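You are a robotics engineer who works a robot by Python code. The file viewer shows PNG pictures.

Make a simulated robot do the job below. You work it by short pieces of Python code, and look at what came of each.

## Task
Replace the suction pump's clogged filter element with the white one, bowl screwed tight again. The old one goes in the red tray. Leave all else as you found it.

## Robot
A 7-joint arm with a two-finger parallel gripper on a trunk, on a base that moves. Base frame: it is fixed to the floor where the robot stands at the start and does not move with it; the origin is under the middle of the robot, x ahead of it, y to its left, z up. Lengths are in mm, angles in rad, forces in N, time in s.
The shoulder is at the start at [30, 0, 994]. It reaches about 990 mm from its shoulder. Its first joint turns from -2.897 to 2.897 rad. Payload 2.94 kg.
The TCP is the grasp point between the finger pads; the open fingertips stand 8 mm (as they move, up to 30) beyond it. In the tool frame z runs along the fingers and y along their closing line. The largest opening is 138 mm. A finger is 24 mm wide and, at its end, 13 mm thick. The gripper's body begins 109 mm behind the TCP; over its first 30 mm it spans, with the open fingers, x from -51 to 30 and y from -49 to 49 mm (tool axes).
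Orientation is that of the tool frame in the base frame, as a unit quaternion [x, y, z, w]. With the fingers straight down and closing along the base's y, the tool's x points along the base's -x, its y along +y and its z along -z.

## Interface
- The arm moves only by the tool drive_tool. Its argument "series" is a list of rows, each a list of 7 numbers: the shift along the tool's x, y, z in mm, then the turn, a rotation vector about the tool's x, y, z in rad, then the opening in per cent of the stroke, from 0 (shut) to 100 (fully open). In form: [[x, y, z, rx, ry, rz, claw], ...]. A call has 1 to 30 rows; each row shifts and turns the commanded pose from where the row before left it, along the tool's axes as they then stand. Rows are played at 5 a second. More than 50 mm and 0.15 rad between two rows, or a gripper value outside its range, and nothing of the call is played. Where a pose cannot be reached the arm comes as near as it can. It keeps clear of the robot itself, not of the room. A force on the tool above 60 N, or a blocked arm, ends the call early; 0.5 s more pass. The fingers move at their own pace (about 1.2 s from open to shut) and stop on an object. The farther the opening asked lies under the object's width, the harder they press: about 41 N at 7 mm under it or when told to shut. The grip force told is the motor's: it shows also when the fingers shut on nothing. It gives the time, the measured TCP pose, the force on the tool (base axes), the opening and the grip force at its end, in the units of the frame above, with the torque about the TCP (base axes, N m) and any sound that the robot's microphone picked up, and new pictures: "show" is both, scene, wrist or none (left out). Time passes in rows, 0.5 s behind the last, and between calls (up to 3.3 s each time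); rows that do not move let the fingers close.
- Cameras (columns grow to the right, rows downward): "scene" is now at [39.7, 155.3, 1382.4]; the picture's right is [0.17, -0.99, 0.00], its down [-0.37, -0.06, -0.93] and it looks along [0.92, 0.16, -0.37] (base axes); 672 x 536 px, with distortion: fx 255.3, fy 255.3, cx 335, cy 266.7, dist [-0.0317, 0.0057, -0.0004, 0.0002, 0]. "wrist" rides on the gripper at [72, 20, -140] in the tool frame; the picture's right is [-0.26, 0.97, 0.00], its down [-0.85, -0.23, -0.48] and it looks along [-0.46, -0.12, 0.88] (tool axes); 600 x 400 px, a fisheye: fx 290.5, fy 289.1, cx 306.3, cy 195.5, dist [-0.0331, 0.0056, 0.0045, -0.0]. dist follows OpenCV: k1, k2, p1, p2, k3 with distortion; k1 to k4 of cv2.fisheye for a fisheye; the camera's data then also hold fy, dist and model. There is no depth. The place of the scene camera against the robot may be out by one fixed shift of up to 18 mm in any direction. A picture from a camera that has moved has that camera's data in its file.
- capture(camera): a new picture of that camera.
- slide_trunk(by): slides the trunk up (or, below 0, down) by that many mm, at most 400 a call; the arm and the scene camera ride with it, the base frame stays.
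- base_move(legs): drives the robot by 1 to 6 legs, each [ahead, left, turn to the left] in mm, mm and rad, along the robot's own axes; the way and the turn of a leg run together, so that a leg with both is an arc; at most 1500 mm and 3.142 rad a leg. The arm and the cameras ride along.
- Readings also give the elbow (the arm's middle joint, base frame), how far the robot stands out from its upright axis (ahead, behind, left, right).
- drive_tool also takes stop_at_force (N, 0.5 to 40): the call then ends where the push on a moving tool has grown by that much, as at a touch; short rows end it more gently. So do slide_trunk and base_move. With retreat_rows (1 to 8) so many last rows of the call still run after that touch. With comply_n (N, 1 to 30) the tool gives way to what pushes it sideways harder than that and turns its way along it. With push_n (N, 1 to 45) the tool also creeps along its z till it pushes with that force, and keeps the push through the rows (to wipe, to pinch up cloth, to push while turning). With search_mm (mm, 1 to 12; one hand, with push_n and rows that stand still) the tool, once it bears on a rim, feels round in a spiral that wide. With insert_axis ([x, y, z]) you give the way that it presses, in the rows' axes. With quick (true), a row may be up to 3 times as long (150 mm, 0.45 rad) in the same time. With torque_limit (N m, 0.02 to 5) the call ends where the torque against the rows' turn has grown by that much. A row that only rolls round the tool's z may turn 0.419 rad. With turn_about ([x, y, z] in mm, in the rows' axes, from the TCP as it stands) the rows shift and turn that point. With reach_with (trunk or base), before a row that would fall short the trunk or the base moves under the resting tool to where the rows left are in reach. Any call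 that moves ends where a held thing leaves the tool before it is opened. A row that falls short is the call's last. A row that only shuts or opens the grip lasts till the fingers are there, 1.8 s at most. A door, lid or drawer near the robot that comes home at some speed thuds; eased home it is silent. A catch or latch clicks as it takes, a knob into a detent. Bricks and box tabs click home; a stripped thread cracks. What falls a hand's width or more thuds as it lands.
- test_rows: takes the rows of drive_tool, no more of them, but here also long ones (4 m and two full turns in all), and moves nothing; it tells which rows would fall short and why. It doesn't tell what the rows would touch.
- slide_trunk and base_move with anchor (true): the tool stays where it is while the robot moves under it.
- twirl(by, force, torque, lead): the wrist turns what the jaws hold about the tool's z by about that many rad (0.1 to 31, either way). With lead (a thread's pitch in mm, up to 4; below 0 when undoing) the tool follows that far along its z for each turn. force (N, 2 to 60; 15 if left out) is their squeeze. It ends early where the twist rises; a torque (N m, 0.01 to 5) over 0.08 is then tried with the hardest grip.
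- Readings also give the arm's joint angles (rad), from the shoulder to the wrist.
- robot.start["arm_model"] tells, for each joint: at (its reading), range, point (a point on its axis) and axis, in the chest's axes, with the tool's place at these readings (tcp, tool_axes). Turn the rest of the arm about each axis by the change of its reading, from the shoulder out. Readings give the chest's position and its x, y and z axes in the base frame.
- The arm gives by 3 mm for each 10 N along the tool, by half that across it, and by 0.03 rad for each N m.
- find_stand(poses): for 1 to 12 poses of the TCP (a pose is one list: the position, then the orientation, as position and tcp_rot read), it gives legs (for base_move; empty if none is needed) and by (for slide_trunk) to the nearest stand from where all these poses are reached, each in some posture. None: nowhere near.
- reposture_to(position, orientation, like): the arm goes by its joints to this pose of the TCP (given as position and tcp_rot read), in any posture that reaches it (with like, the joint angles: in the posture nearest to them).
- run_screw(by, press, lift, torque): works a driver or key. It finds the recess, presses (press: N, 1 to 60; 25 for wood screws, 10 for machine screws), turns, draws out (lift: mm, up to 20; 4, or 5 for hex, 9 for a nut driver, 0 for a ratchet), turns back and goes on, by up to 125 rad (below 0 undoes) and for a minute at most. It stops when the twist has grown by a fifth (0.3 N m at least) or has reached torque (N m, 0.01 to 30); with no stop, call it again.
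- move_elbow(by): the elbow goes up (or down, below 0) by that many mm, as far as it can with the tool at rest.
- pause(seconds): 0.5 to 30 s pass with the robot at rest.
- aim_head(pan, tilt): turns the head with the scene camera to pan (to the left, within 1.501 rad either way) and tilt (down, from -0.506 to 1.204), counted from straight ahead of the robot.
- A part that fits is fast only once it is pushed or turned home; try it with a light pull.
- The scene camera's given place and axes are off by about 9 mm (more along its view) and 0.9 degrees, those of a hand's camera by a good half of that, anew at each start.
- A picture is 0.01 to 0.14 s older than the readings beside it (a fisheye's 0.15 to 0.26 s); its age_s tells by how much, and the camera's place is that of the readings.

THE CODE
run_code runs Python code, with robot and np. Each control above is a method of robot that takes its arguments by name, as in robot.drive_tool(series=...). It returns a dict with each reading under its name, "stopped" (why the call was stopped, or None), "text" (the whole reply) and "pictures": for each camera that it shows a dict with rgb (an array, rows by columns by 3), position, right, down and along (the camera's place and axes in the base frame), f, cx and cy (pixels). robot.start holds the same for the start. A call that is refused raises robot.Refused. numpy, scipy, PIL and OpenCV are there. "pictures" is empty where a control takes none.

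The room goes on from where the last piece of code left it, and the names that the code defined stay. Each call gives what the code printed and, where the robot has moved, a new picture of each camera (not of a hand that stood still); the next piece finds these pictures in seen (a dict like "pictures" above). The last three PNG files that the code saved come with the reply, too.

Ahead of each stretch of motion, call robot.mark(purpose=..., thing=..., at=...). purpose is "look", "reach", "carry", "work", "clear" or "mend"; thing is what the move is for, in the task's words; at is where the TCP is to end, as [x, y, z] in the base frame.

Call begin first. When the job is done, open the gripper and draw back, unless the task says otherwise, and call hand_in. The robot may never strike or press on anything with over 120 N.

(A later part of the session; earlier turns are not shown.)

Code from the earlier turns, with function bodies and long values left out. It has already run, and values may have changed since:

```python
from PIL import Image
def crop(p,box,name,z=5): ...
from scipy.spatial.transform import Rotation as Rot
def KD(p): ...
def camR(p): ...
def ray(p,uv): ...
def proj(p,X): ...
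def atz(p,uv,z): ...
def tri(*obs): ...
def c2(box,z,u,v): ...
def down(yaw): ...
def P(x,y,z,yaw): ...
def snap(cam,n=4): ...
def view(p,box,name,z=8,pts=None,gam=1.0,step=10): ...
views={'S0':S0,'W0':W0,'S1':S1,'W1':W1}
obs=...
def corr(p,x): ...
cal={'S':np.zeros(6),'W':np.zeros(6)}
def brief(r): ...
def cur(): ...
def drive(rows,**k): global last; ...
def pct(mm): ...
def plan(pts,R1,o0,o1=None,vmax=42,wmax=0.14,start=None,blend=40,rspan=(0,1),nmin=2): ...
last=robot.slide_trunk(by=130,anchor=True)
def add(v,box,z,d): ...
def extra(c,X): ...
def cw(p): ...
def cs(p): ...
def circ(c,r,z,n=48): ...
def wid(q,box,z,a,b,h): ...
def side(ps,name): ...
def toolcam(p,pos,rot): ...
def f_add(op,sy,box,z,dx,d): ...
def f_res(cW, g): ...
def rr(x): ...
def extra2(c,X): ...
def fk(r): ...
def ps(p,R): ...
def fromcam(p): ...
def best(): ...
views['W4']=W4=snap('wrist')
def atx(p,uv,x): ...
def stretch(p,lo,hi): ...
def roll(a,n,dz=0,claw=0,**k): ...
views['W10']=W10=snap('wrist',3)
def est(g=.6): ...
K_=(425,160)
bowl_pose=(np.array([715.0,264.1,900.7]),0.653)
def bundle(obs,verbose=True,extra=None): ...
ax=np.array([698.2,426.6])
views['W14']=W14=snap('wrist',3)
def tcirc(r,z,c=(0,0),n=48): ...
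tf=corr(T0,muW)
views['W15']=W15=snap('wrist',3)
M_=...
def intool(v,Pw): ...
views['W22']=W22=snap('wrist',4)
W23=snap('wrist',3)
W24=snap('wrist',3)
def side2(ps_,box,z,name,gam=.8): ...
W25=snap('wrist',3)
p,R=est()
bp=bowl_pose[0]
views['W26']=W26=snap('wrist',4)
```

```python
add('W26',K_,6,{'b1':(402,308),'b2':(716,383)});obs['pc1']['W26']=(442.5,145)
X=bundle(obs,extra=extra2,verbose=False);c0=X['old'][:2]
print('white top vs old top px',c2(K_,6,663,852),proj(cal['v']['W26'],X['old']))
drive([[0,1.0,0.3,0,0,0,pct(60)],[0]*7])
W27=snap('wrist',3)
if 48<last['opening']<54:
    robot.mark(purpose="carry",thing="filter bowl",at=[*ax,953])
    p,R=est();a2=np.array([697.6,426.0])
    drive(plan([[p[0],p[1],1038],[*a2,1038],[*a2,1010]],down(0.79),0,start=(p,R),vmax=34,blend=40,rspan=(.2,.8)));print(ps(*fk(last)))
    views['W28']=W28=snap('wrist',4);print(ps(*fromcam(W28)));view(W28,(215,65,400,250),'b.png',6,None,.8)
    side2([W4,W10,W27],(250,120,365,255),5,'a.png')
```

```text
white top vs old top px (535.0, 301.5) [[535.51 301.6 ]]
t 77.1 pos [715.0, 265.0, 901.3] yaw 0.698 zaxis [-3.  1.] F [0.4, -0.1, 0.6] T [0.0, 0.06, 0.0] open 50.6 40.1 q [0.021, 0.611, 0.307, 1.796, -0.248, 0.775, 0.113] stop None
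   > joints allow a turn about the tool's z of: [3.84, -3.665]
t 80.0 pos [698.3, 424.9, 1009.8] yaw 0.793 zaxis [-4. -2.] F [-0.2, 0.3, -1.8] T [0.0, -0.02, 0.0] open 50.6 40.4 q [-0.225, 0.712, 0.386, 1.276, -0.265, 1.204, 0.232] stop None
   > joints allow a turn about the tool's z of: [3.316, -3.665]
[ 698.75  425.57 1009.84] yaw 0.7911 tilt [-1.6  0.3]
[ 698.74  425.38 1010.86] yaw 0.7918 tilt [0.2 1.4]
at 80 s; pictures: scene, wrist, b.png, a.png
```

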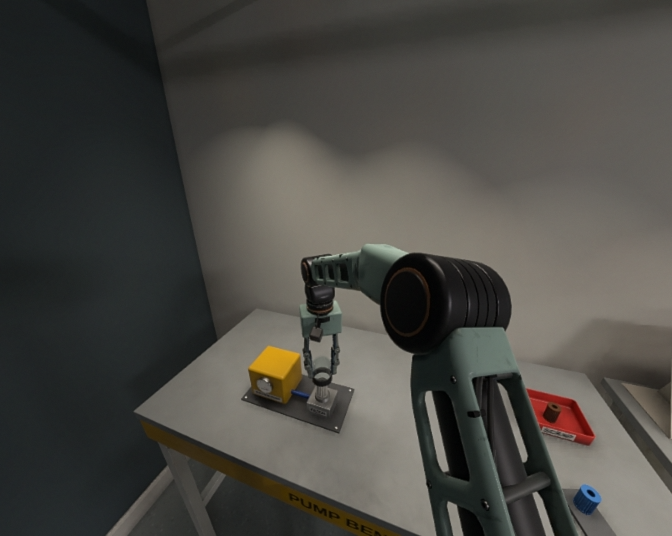

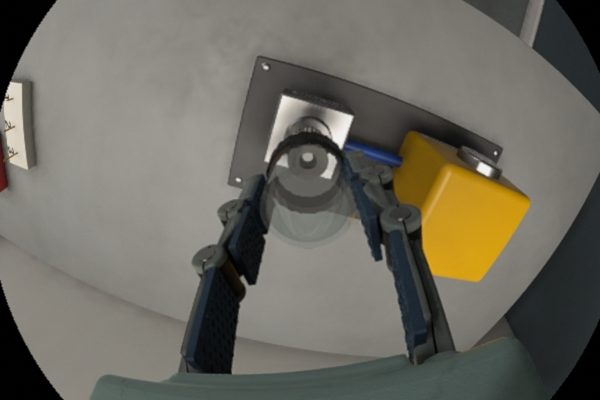

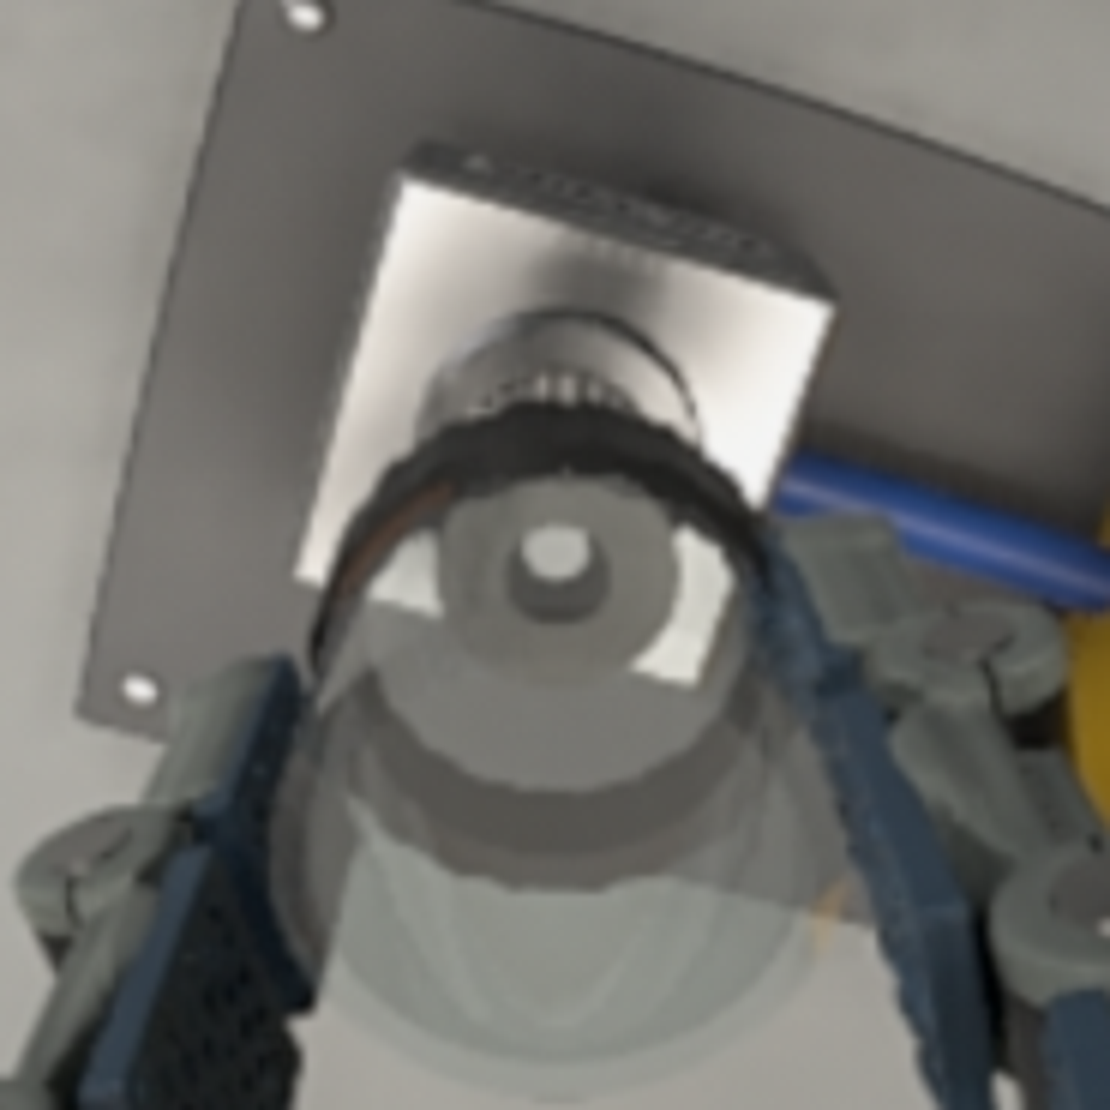

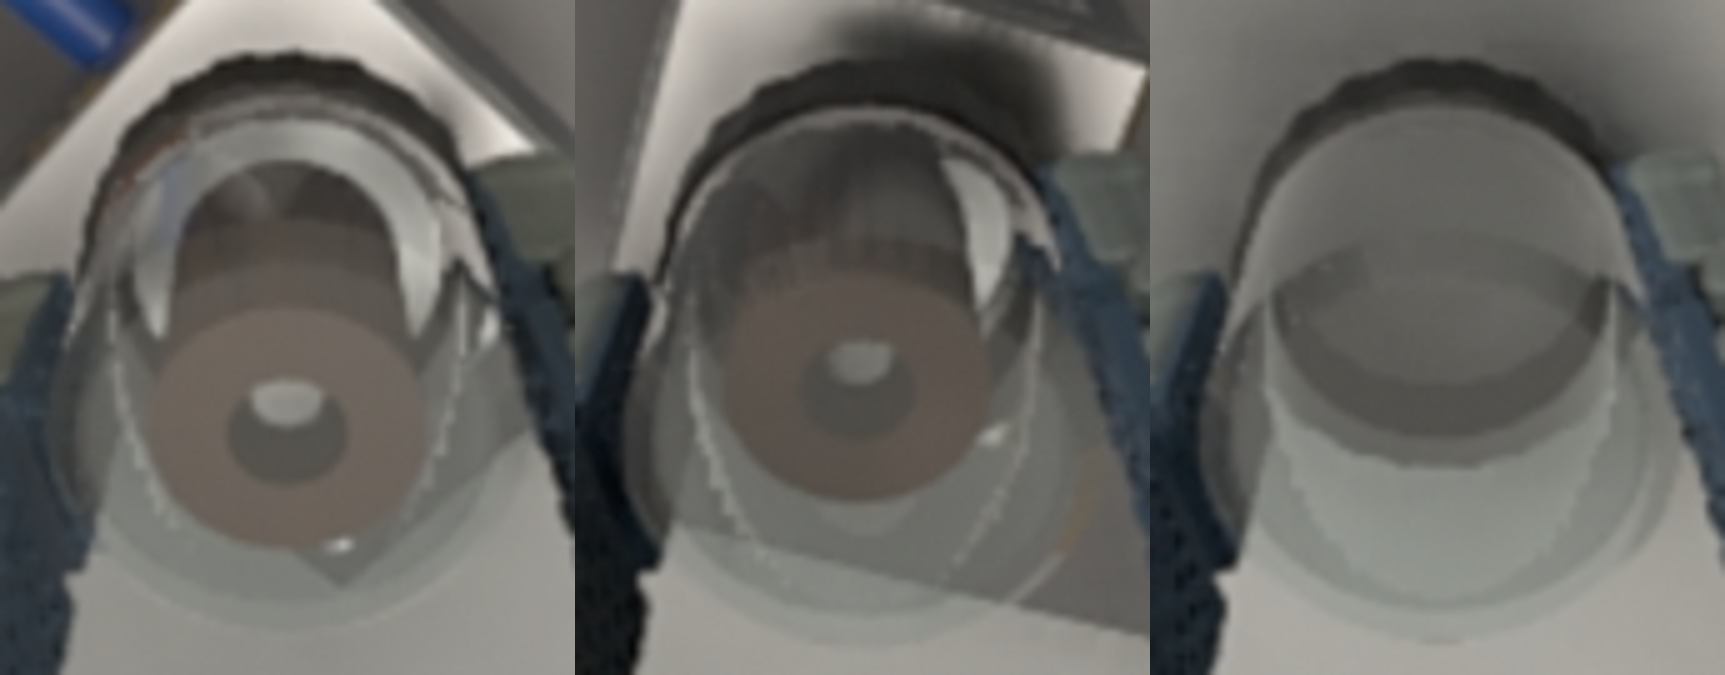

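```python
add('W28',M_,6,{'b1':(402,174),'b2':(838,303),'b3':(697,688),'b4':(293,576),'pc2':(75,718)})
X=bundle(obs,extra=extra2,verbose=False);c0=X['old'][:2]
for v in('W4','W9','W10','W15','W21','W28'):print(v,intool(v,[*c0,903]),intool(v,[*c0,939]))
print('white top',atz(tf,c2(M_,6,557,573),62.5))
# collar's lower inner rim (far side) and outer rim (near side) in the hand
view(W27,(250,120,365,255),'a.png',8,proj(tf,np.vstack([tcirc(27.3,53,(-2.2,0)),tcirc(27.3,39,(-2.2,0)),tcirc(22,53,(-2.2,0))])),.8)
```

```text
W4 [-1.67 -0.08 43.89] [-1.42  0.02  7.89]
W9 [-1.69 -0.25 49.15] [-1.6  -0.06 13.15]
W10 [-1.29  0.   52.92] [-1.07 -0.25 16.93]
W15 [-1.86  0.36 46.8 ] [-1.47  0.35 10.8 ]
W21 [-0.18  0.93 96.28] [ 0.02  0.99 60.28]
W28 [ -0.59   0.66 107.45] [-0.42  0.7  71.45]
white top [-0.07  0.41 62.5 ]
at 80 s; pictures: a.png
```

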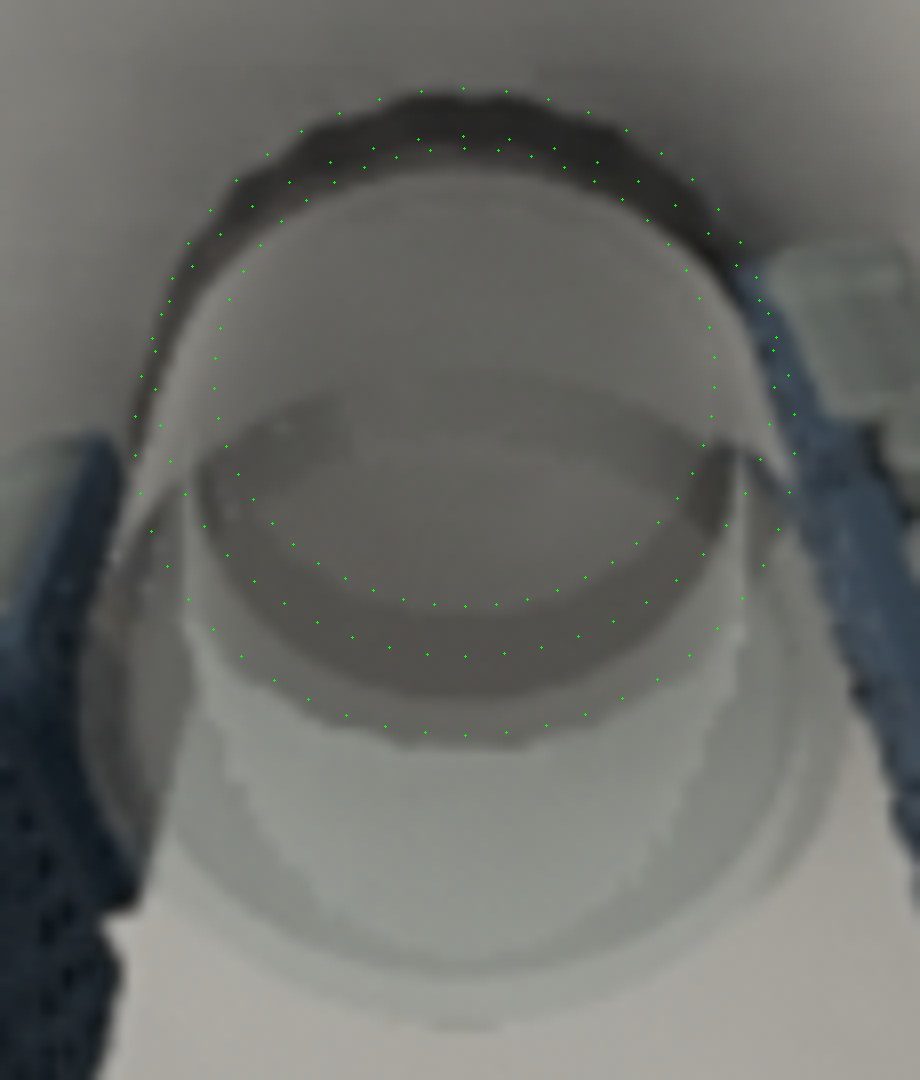

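```python
drive([[0.9,0.3,5,0,0,0,0]]*2+[[0,0,5,0,0,0,0]]*8+[[0,0,2.2,0,0,0,0]]*7,stop_at_force=4);print(ps(*fk(last)))
views['W29']=W29=snap('wrist',4);print(ps(*fromcam(W29)));view(W29,(215,95,400,280),'b.png',6,None,.8)
```

```text
t 83.7 pos [696.4, 424.4, 951.4] yaw 0.793 zaxis [-4. -2.] F [0.2, 0.2, 0.4] T [-0.01, 0.01, -0.01] open 50.6 39.9 q [-0.234, 0.768, 0.365, 1.349, -0.283, 1.077, 0.25] stop stopped in row 16: the force on the tool changed by as much as was asked; the commanded pose now lies on the row's line, as far along as the tool got
   > joints allow a turn about the tool's z of: [3.491, -3.665]
   > stopped in row 16: the force on the tool changed by as much as was asked; the commanded pose now lies on the row's line, as far along as the tool got
[696.19 425.55 952.33] yaw 0.7920 tilt [-2.4  0.3]
[697.06 424.63 951.69] yaw 0.7919 tilt [-1.9  0.3]
at 84 s; pictures: scene, wrist, b.png
```

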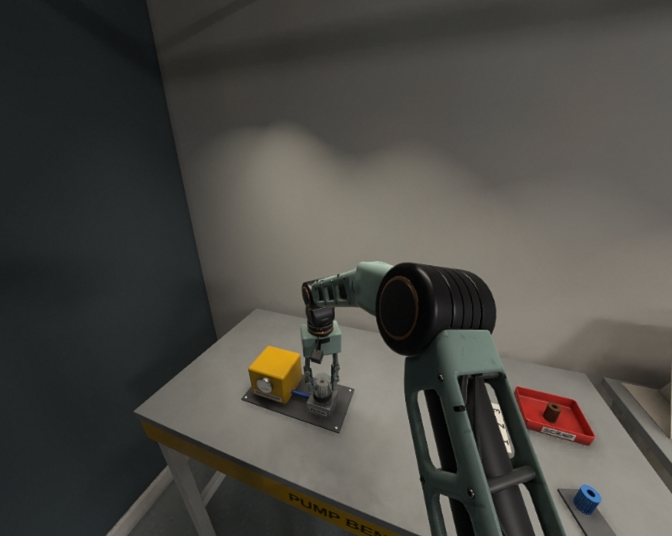

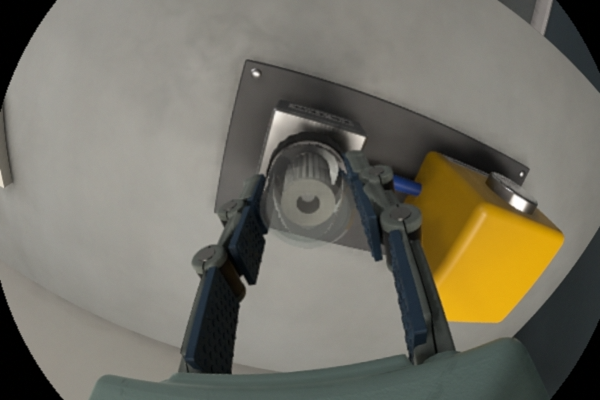

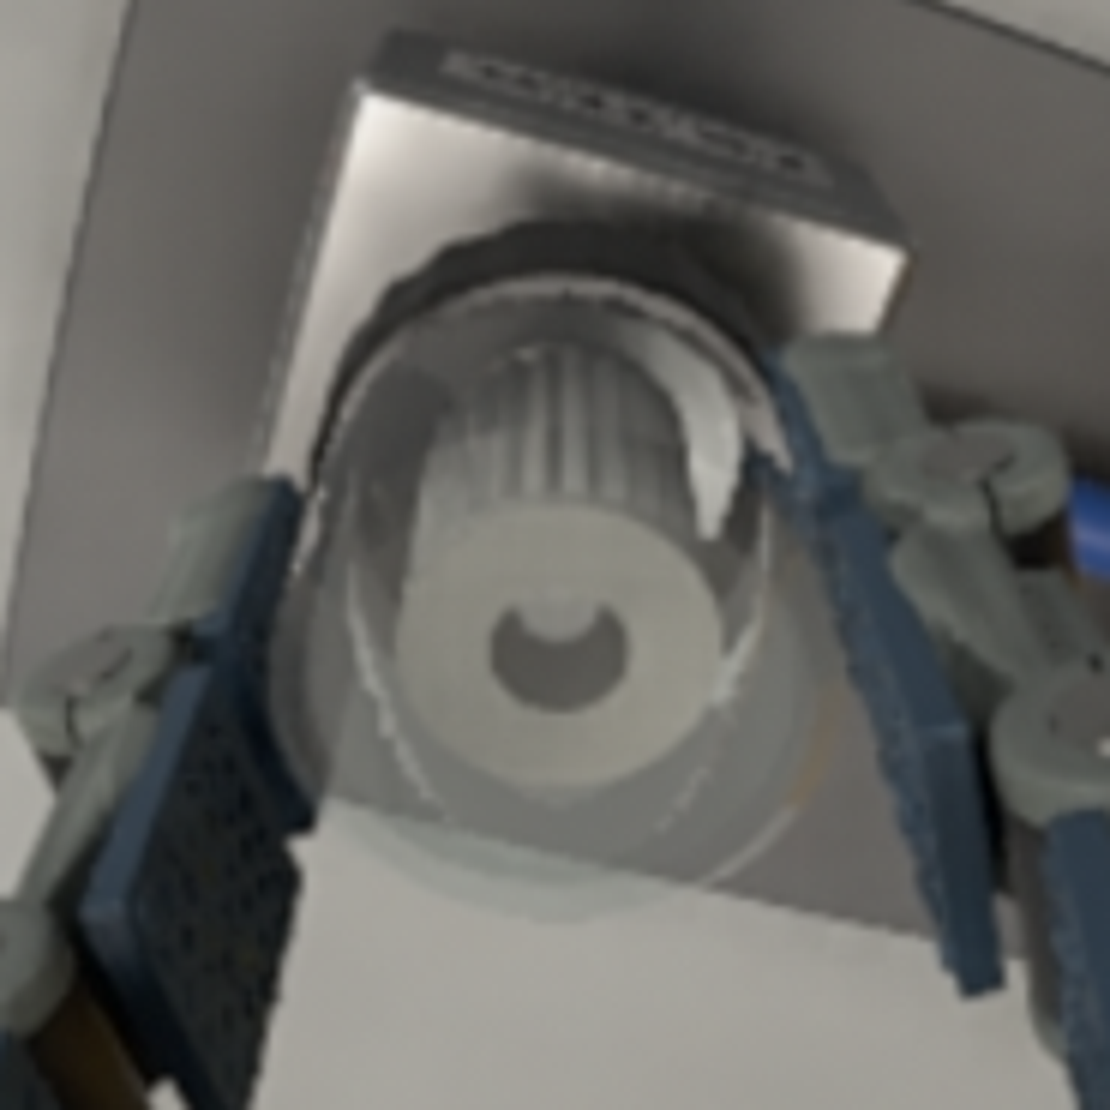

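```python
robot.mark(purpose="work",thing="filter bowl",at=[*ax,946])
k=3/(2*np.pi)
st=[.12,.2,.3,.37,.37,.37,.37,.37,.33]
rows=[[0,0,1.5,0,0,0,0]]+[[0,0,k*a,0,0,a,0] for a in st]
try: drive(rows,torque_limit=0.4,turn_about=[-1.2,0,0])
except robot.Refused as e:
    print(e);drive(rows,torque_limit=0.4)
on=sum(st);print(on,ps(*fk(last)))
views['W30']=W30=snap('wrist',3);print(ps(*fromcam(W30)));view(W30,(215,95,400,280),'b.png',6,None,.8)
```

```text
t 86.3 pos [697.5, 426.7, 951.7] yaw -2.008 zaxis [2. 4.] F [0.0, 0.0, 3.4] T [0.03, -0.19, 0.03] open 50.6 40.2 q [-0.621, 0.761, -0.26, 1.34, 0.204, 1.061, 2.74] stop None
   > joints allow a turn about the tool's z of: [0.698, -6.283]
2.8 [698.32 428.43 951.52] yaw -2.0065 tilt [4.3 4. ]
[697.46 428.77 951.83] yaw -2.0092 tilt [1.7 3.4]
at 86 s; pictures: scene, wrist, b.png
```

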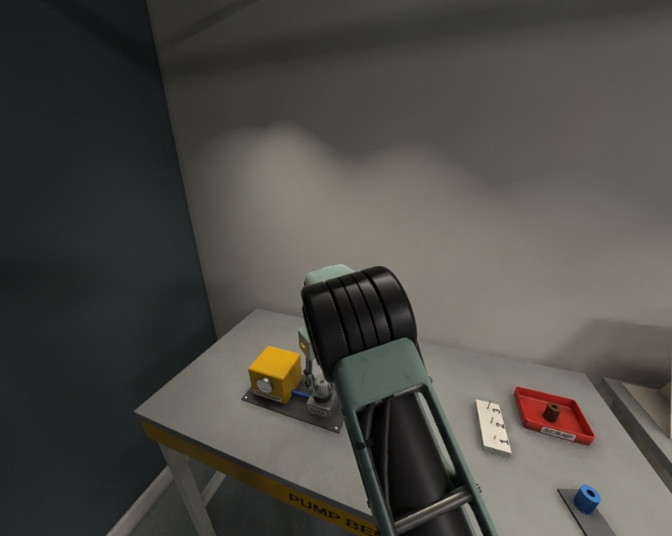

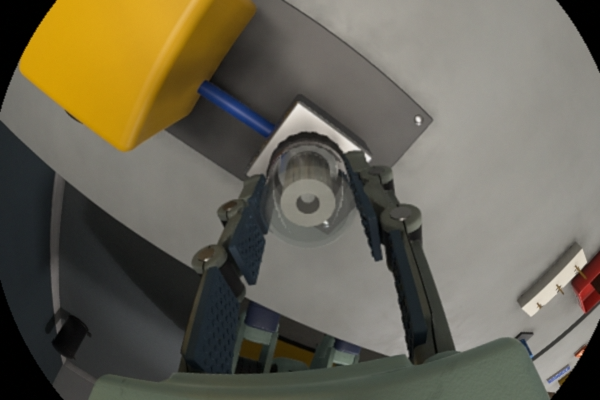

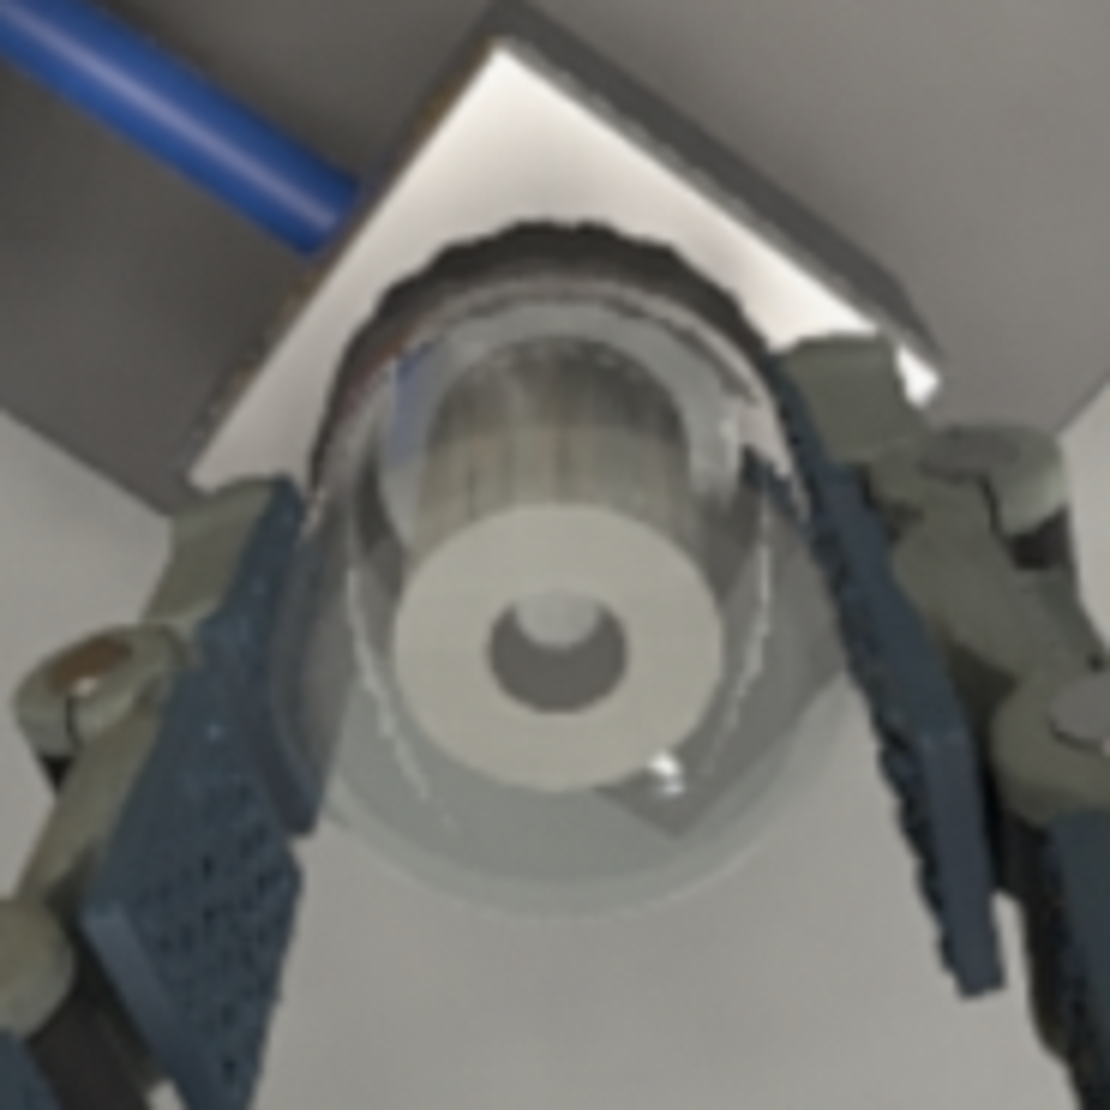

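```python
o=pct(64)
drive([[0,0,-1.3,0,0,0,0],[0,0,0,0,0,0,o],[-1.0,0,0,0,0,0,o]]+[[0,0,0,0,0,-0.41,o]]*14+[[0,0,0,0,0,0,o],[0]*7]);print(ps(*fk(last)))
views['W31']=W31=snap('wrist',3);print(ps(*fromcam(W31)));view(W31,(215,95,400,280),'a.png',6,None,.8)
st=[.15,.3]+[.4]*13+[.15]
rows=[[0,0,k*a+(0.7 if i<2 else 0),0,0,a,0] for i,a in enumerate(st)]
drive(rows,torque_limit=0.4);on+=sum(st);print(on,ps(*fk(last)))
views['W32']=W32=snap('wrist',3);print(ps(*fromcam(W32)));view(W32,(215,95,400,280),'b.png',6,None,.8)
```

```text
t 91.5 pos [697.0, 425.8, 950.7] yaw -2.551 zaxis [-1. -2.] F [0.3, 1.0, 2.6] T [-0.02, 0.05, -0.01] open 51.3 39.4 q [0.075, 0.962, 0.962, 1.344, -0.792, 1.239, -2.396] stop None
   > mean force: [-0.1, 0.05, 1.05]
   > joints allow a turn about the tool's z of: [6.283, -0.698]
[696.52 426.46 951.52] yaw -2.5511 tilt [-1.5 -2.5]
[697.   426.04 951.66] yaw -2.5514 tilt [-1.8 -1.5]
t 95.1 pos [695.9, 425.4, 947.7] yaw -2.069 zaxis [2. 1.] F [0.4, -1.8, 3.4] T [-0.03, 0.02, 0.0] open 51.3 39.8 q [-0.637, 0.763, -0.284, 1.353, 0.223, 1.056, 2.789] stop None
   > joints allow a turn about the tool's z of: [0.524, -6.283]
8.600000000000001 [696.56 425.83 948.27] yaw -2.0685 tilt [1.7 0.2]
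[697.7  425.15 948.18] yaw -2.0694 tilt [1.4 0.9]
at 95 s; pictures: scene, wrist, a.png, b.png
```

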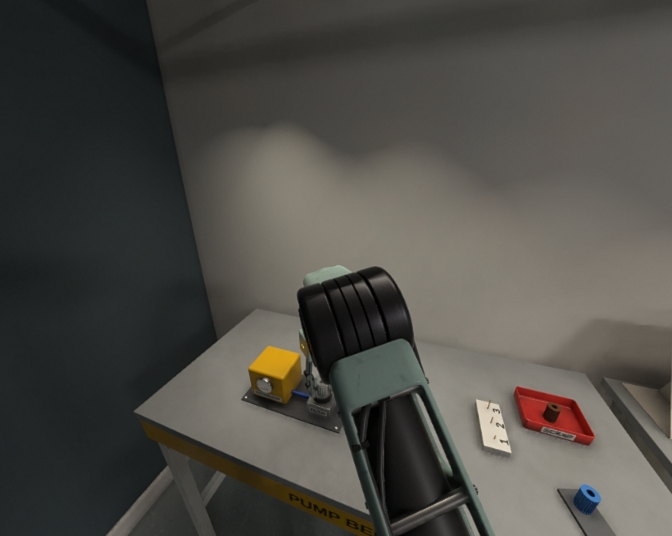

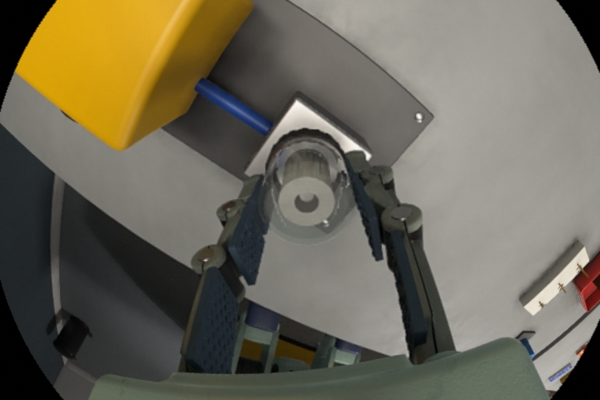

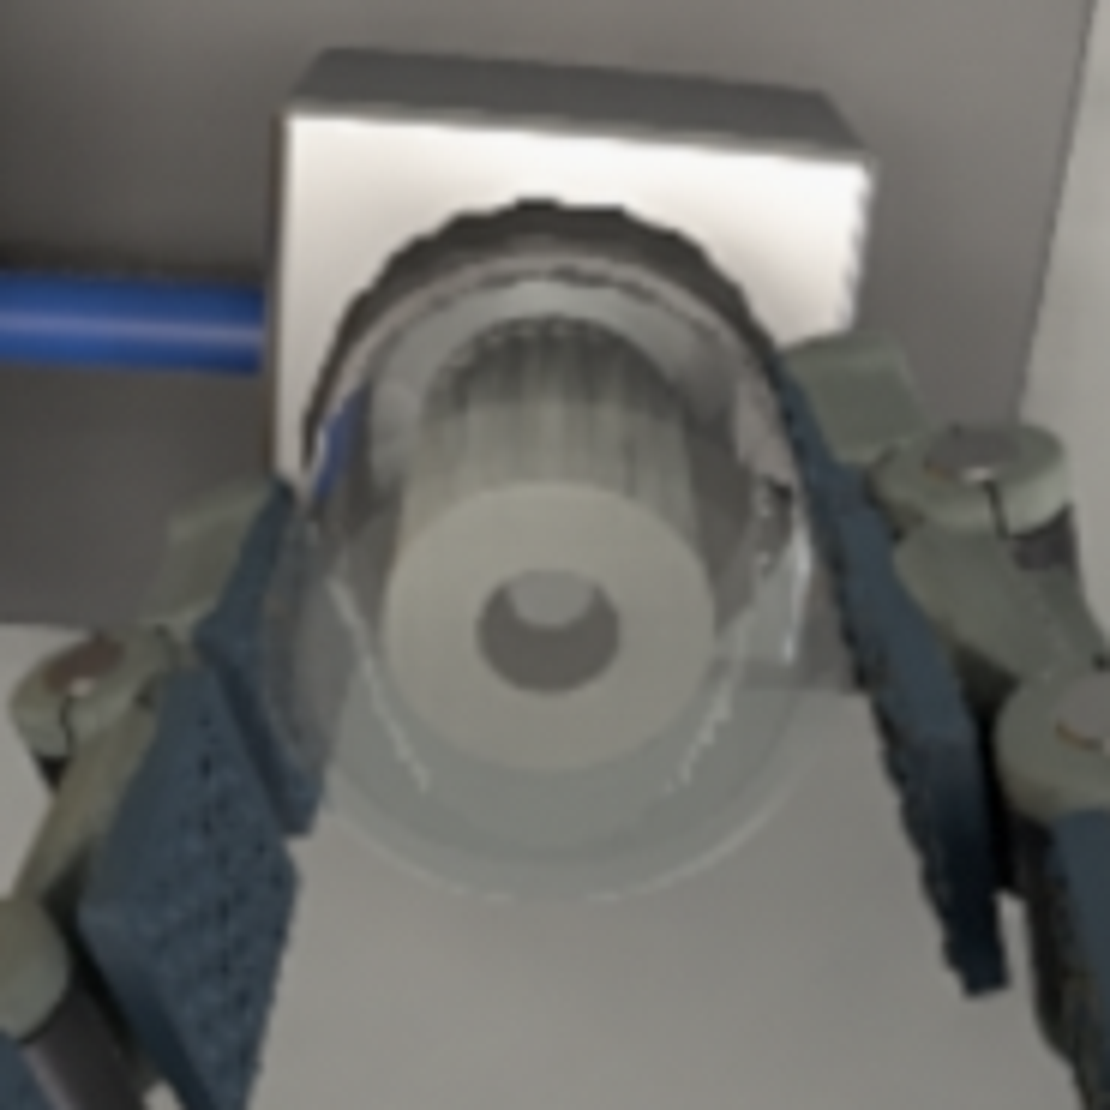

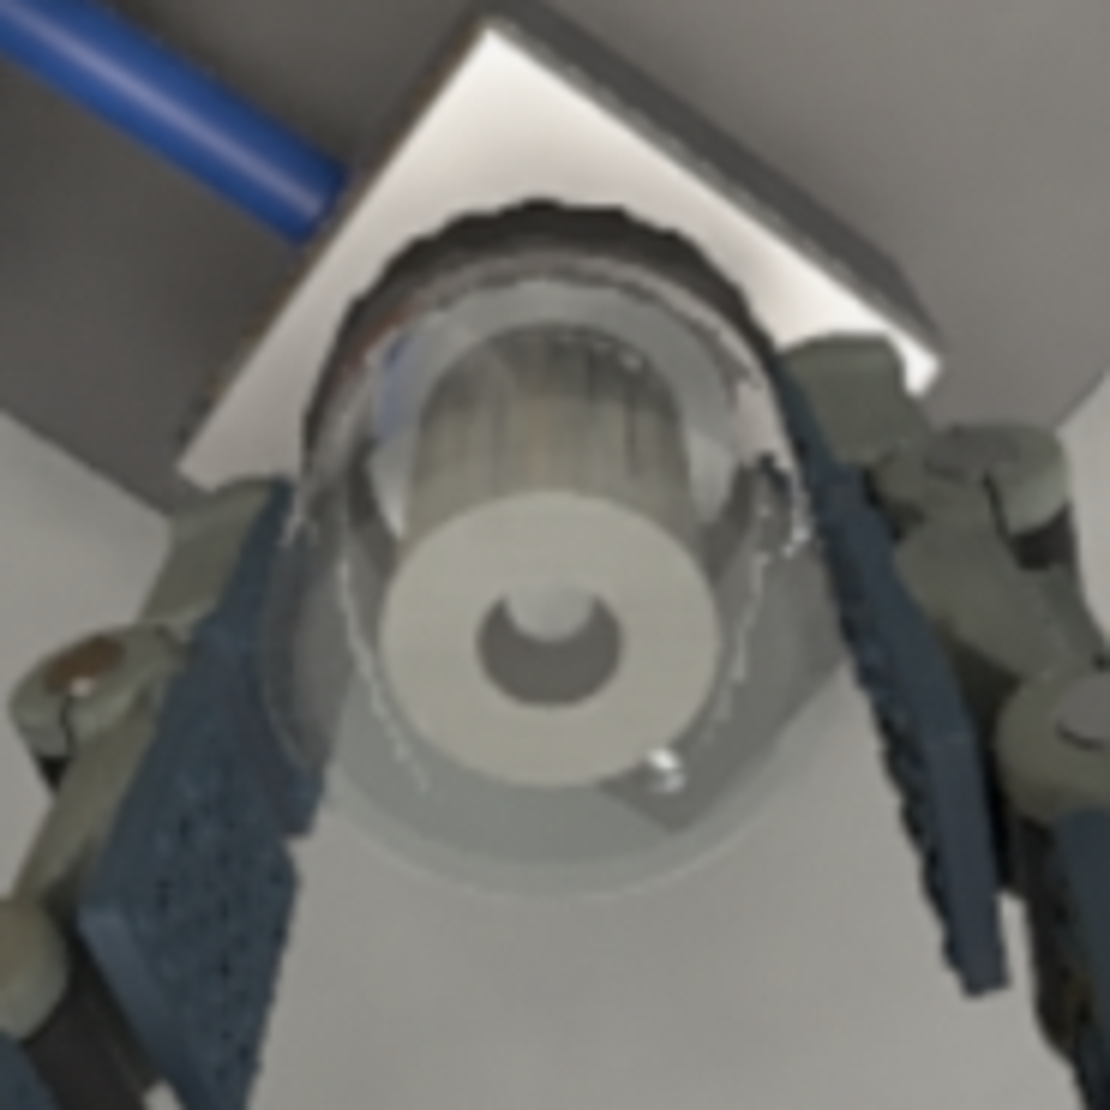

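```python
drive([[0,0,-1.3,0,0,0,0],[0,0,0,0,0,0,o],[0.5,0.3,-0.5,0,0,-0.1,o]]+[[0,0,0,0,0,-0.415,o]]*14+[[0,0,0,0,0,0,o],[0]*7]);print(ps(*fk(last)))
W33=snap('wrist',3)
def yw(): M=Rot.from_quat(last['tcp_rot']).as_matrix();return np.arctan2(-M[1,0],-M[0,0])
y_start=yw()
st=[.15,.3]+[.4]*5+[.3,.2]+[.14]*19
rows=[[0,0,k*a+(0.3 if i<2 else 0),0,0,a,0] for i,a in enumerate(st)]
drive(rows,torque_limit=0.3);print(sum(st),'rolled',(y_start-yw())%(2*np.pi),ps(*fk(last)))
views['W34']=W34=snap('wrist',3);print(ps(*fromcam(W34)));side2([W4,W33,W34],(245,95,375,255),4,'a.png')
```

```text
t 100.1 pos [697.3, 425.6, 948.5] yaw -2.439 zaxis [-3. -3.] F [-0.2, 0.1, 0.0] T [0.03, 0.01, -0.01] open 51.0 40.1 q [0.072, 0.963, 0.955, 1.34, -0.787, 1.236, -2.513] stop None
   > mean force: [-0.02, 0.18, 0.06]
   > joints allow a turn about the tool's z of: [6.283, -0.524]
[696.69 426.78 949.12] yaw -2.4394 tilt [-3.  -1.9]
t 104.2 pos [698.1, 426.8, 946.5] yaw -0.120 zaxis [2. 2.] F [0.0, 0.5, 0.4] T [-0.02, 0.01, -0.28] open 51.0 40.0 q [-0.377, 0.752, 0.131, 1.349, -0.105, 1.045, 1.051] stop stopped in row 17: the torque grew by the amount asked; the commanded pose is now the measured one
   > joints allow a turn about the tool's z of: [2.618, -4.538]
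   > stopped in row 17: the torque grew by the amount asked; the commanded pose is now the measured one
5.61 rolled 3.964015729766843 [697.54 425.99 946.98] yaw -0.1230 tilt [2.6 0.8]
[698.87 425.88 947.53] yaw -0.1224 tilt [2.5 1.6]
at 104 s; pictures: scene, wrist, a.png
```

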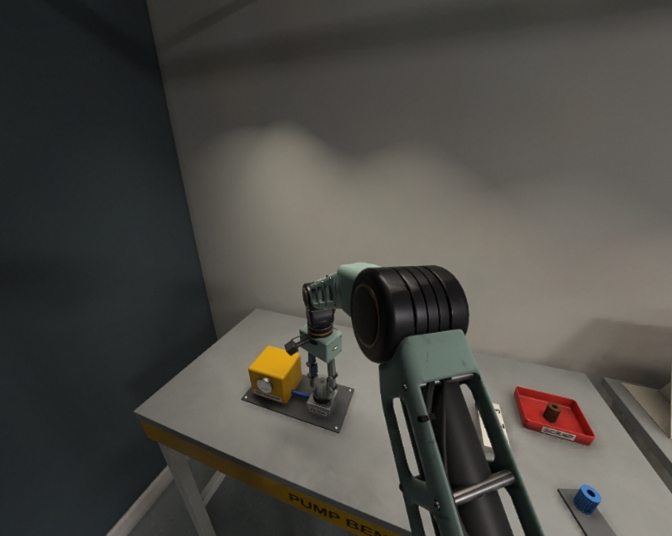

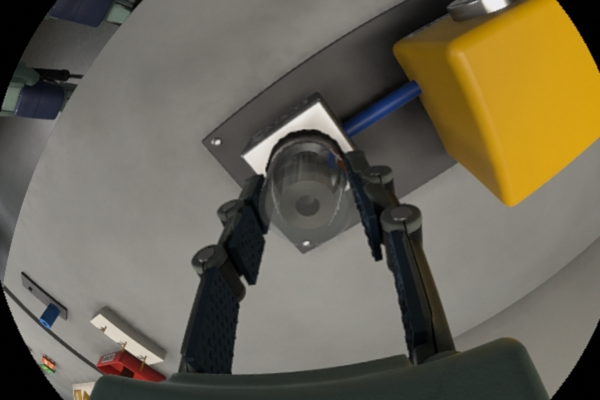

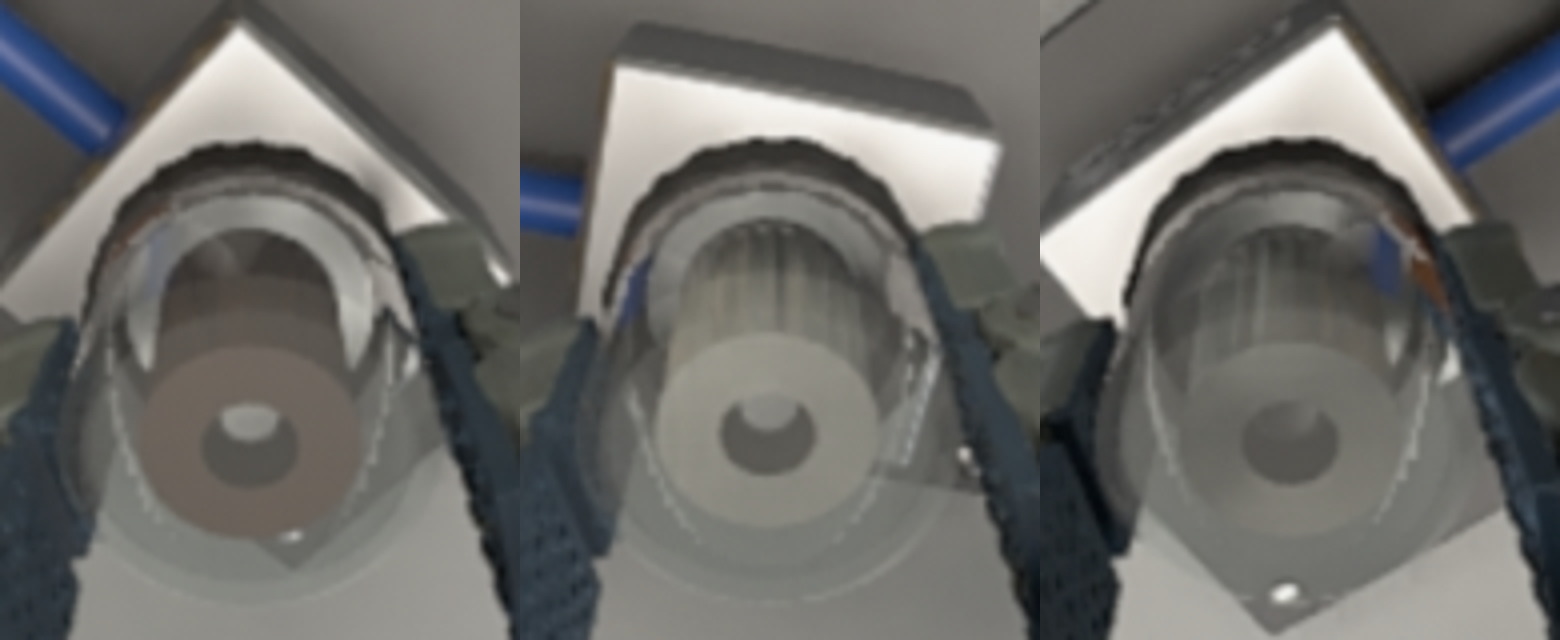

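```python
drive([[0,0,0,0,0,0.014,0]]*5,torque_limit=0.9);print('rolled',(y_start-yw())%(2*np.pi),ps(*fk(last)))
W35=snap('wrist',3);side2([W34,W35],(255,110,365,190),7,'a.png')
```

```text
t 105.7 pos [698.1, 426.8, 946.5] yaw -0.136 zaxis [ 2. -0.] F [0.3, 0.3, 0.5] T [-0.02, 0.01, 0.08] open 51.0 39.4 q [-0.38, 0.752, 0.127, 1.349, -0.101, 1.045, 1.061] stop stopped in row 5: the torque grew by the amount asked; the commanded pose is now the measured one
   > joints allow a turn about the tool's z of: [2.443, -4.538]
   > stopped in row 5: the torque grew by the amount asked; the commanded pose is now the measured one
rolled 3.9799801985539287 [697.19 426.24 946.86] yaw -0.1349 tilt [1.8 0.9]
at 106 s; pictures: scene, wrist, a.png
```

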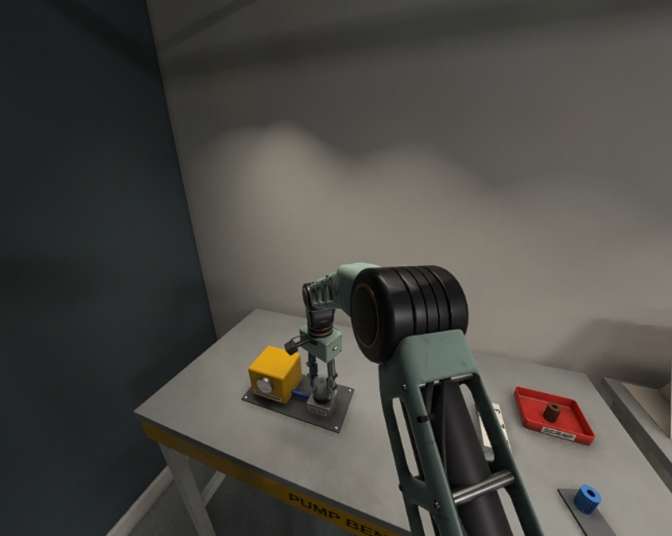

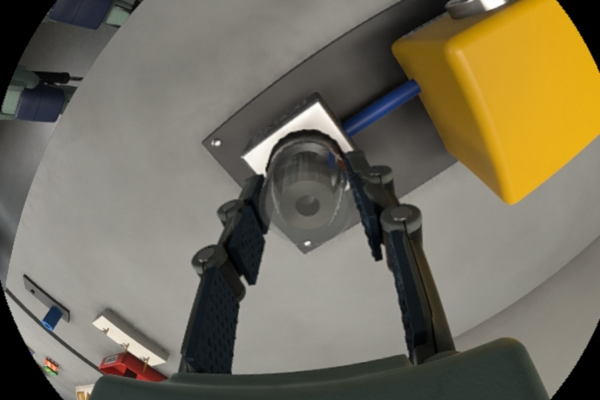

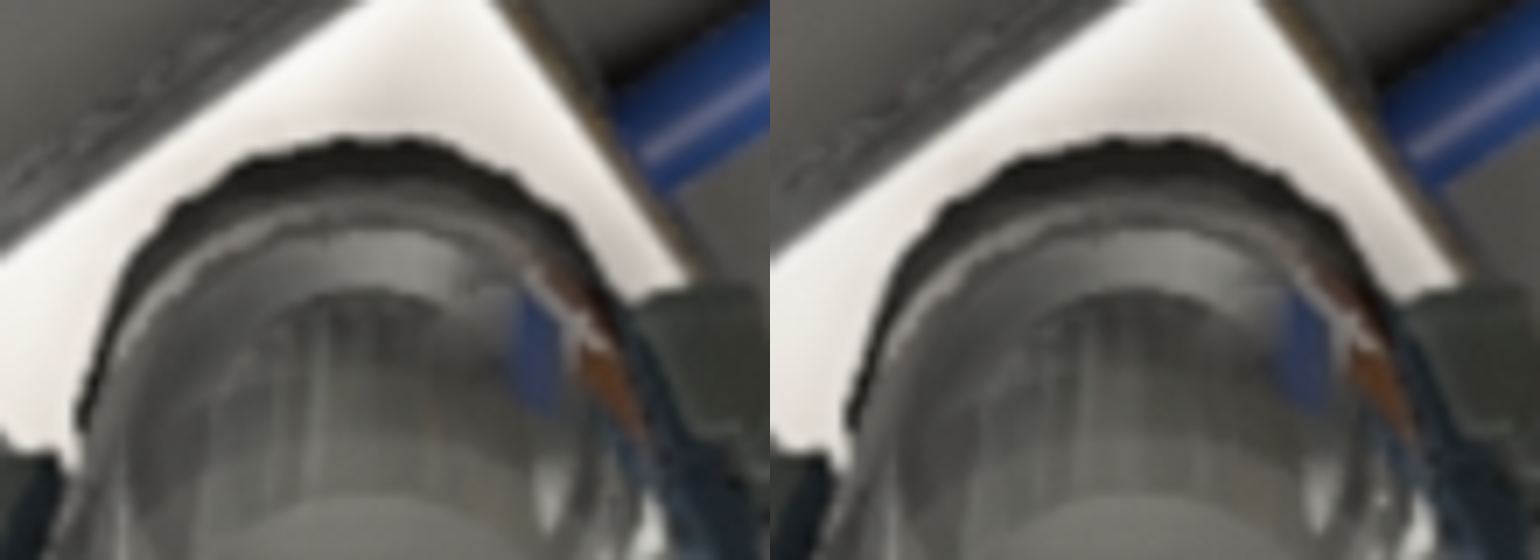

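```python
drive([[0,0,-3,0,0,0,0],[0]*7,[0]*7])
if last['mean force'][2]<-3:
    robot.mark(purpose="clear",thing="filter bowl",at=[680,270,1050])
    drive([[0,0,0,0,0,0,pct(74)]])
    p,R=est()
    drive(plan([[p[0],p[1],1035],[680,270,1050]],down(0.35),74,90,start=(p,R),vmax=36,blend=35,rspan=(.3,1)))
    WF=snap('wrist');SF=snap('scene')
    u,v=proj(cw(WF),[*c0,920])[0].astype(int)
    view(WF,(u-55,v-55,u+55,v+55),'a.png',9,None,.8);view(SF,(230,330,640,536),'b.png',4,None,.8)
```

```text
t 106.3 pos [698.2, 426.8, 946.5] yaw -0.136 zaxis [ 2. -0.] F [0.4, -0.6, -6.7] T [0.11, -0.04, 0.06] open 51.0 39.9 q [-0.38, 0.75, 0.127, 1.351, -0.101, 1.045, 1.061] stop None
   > mean force: [0.11, -0.04, -6.0]
   > joints allow a turn about the tool's z of: [2.443, -4.538]
t 107.5 pos [697.6, 427.0, 947.0] yaw -0.136 zaxis [2. 2.] F [-0.3, 0.5, 0.7] T [-0.02, -0.03, -0.02] open 73.5 0.1 q [-0.38, 0.75, 0.127, 1.351, -0.101, 1.044, 1.061] stop None
   > mean force: [-0.15, -0.23, -0.44]
   > joints allow a turn about the tool's z of: [2.443, -4.538]
t 109.9 pos [681.2, 269.0, 1052.3] yaw 0.350 zaxis [-2. -0.] F [-0.2, -0.2, 0.4] T [0.03, -0.03, -0.04] open 90.8 0.2 q [-0.105, 0.319, 0.201, 1.74, -0.072, 1.093, 0.382] stop None
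   > joints allow a turn about the tool's z of: [2.793, -4.189]
at 110 s; pictures: scene, wrist, a.png, b.png
```

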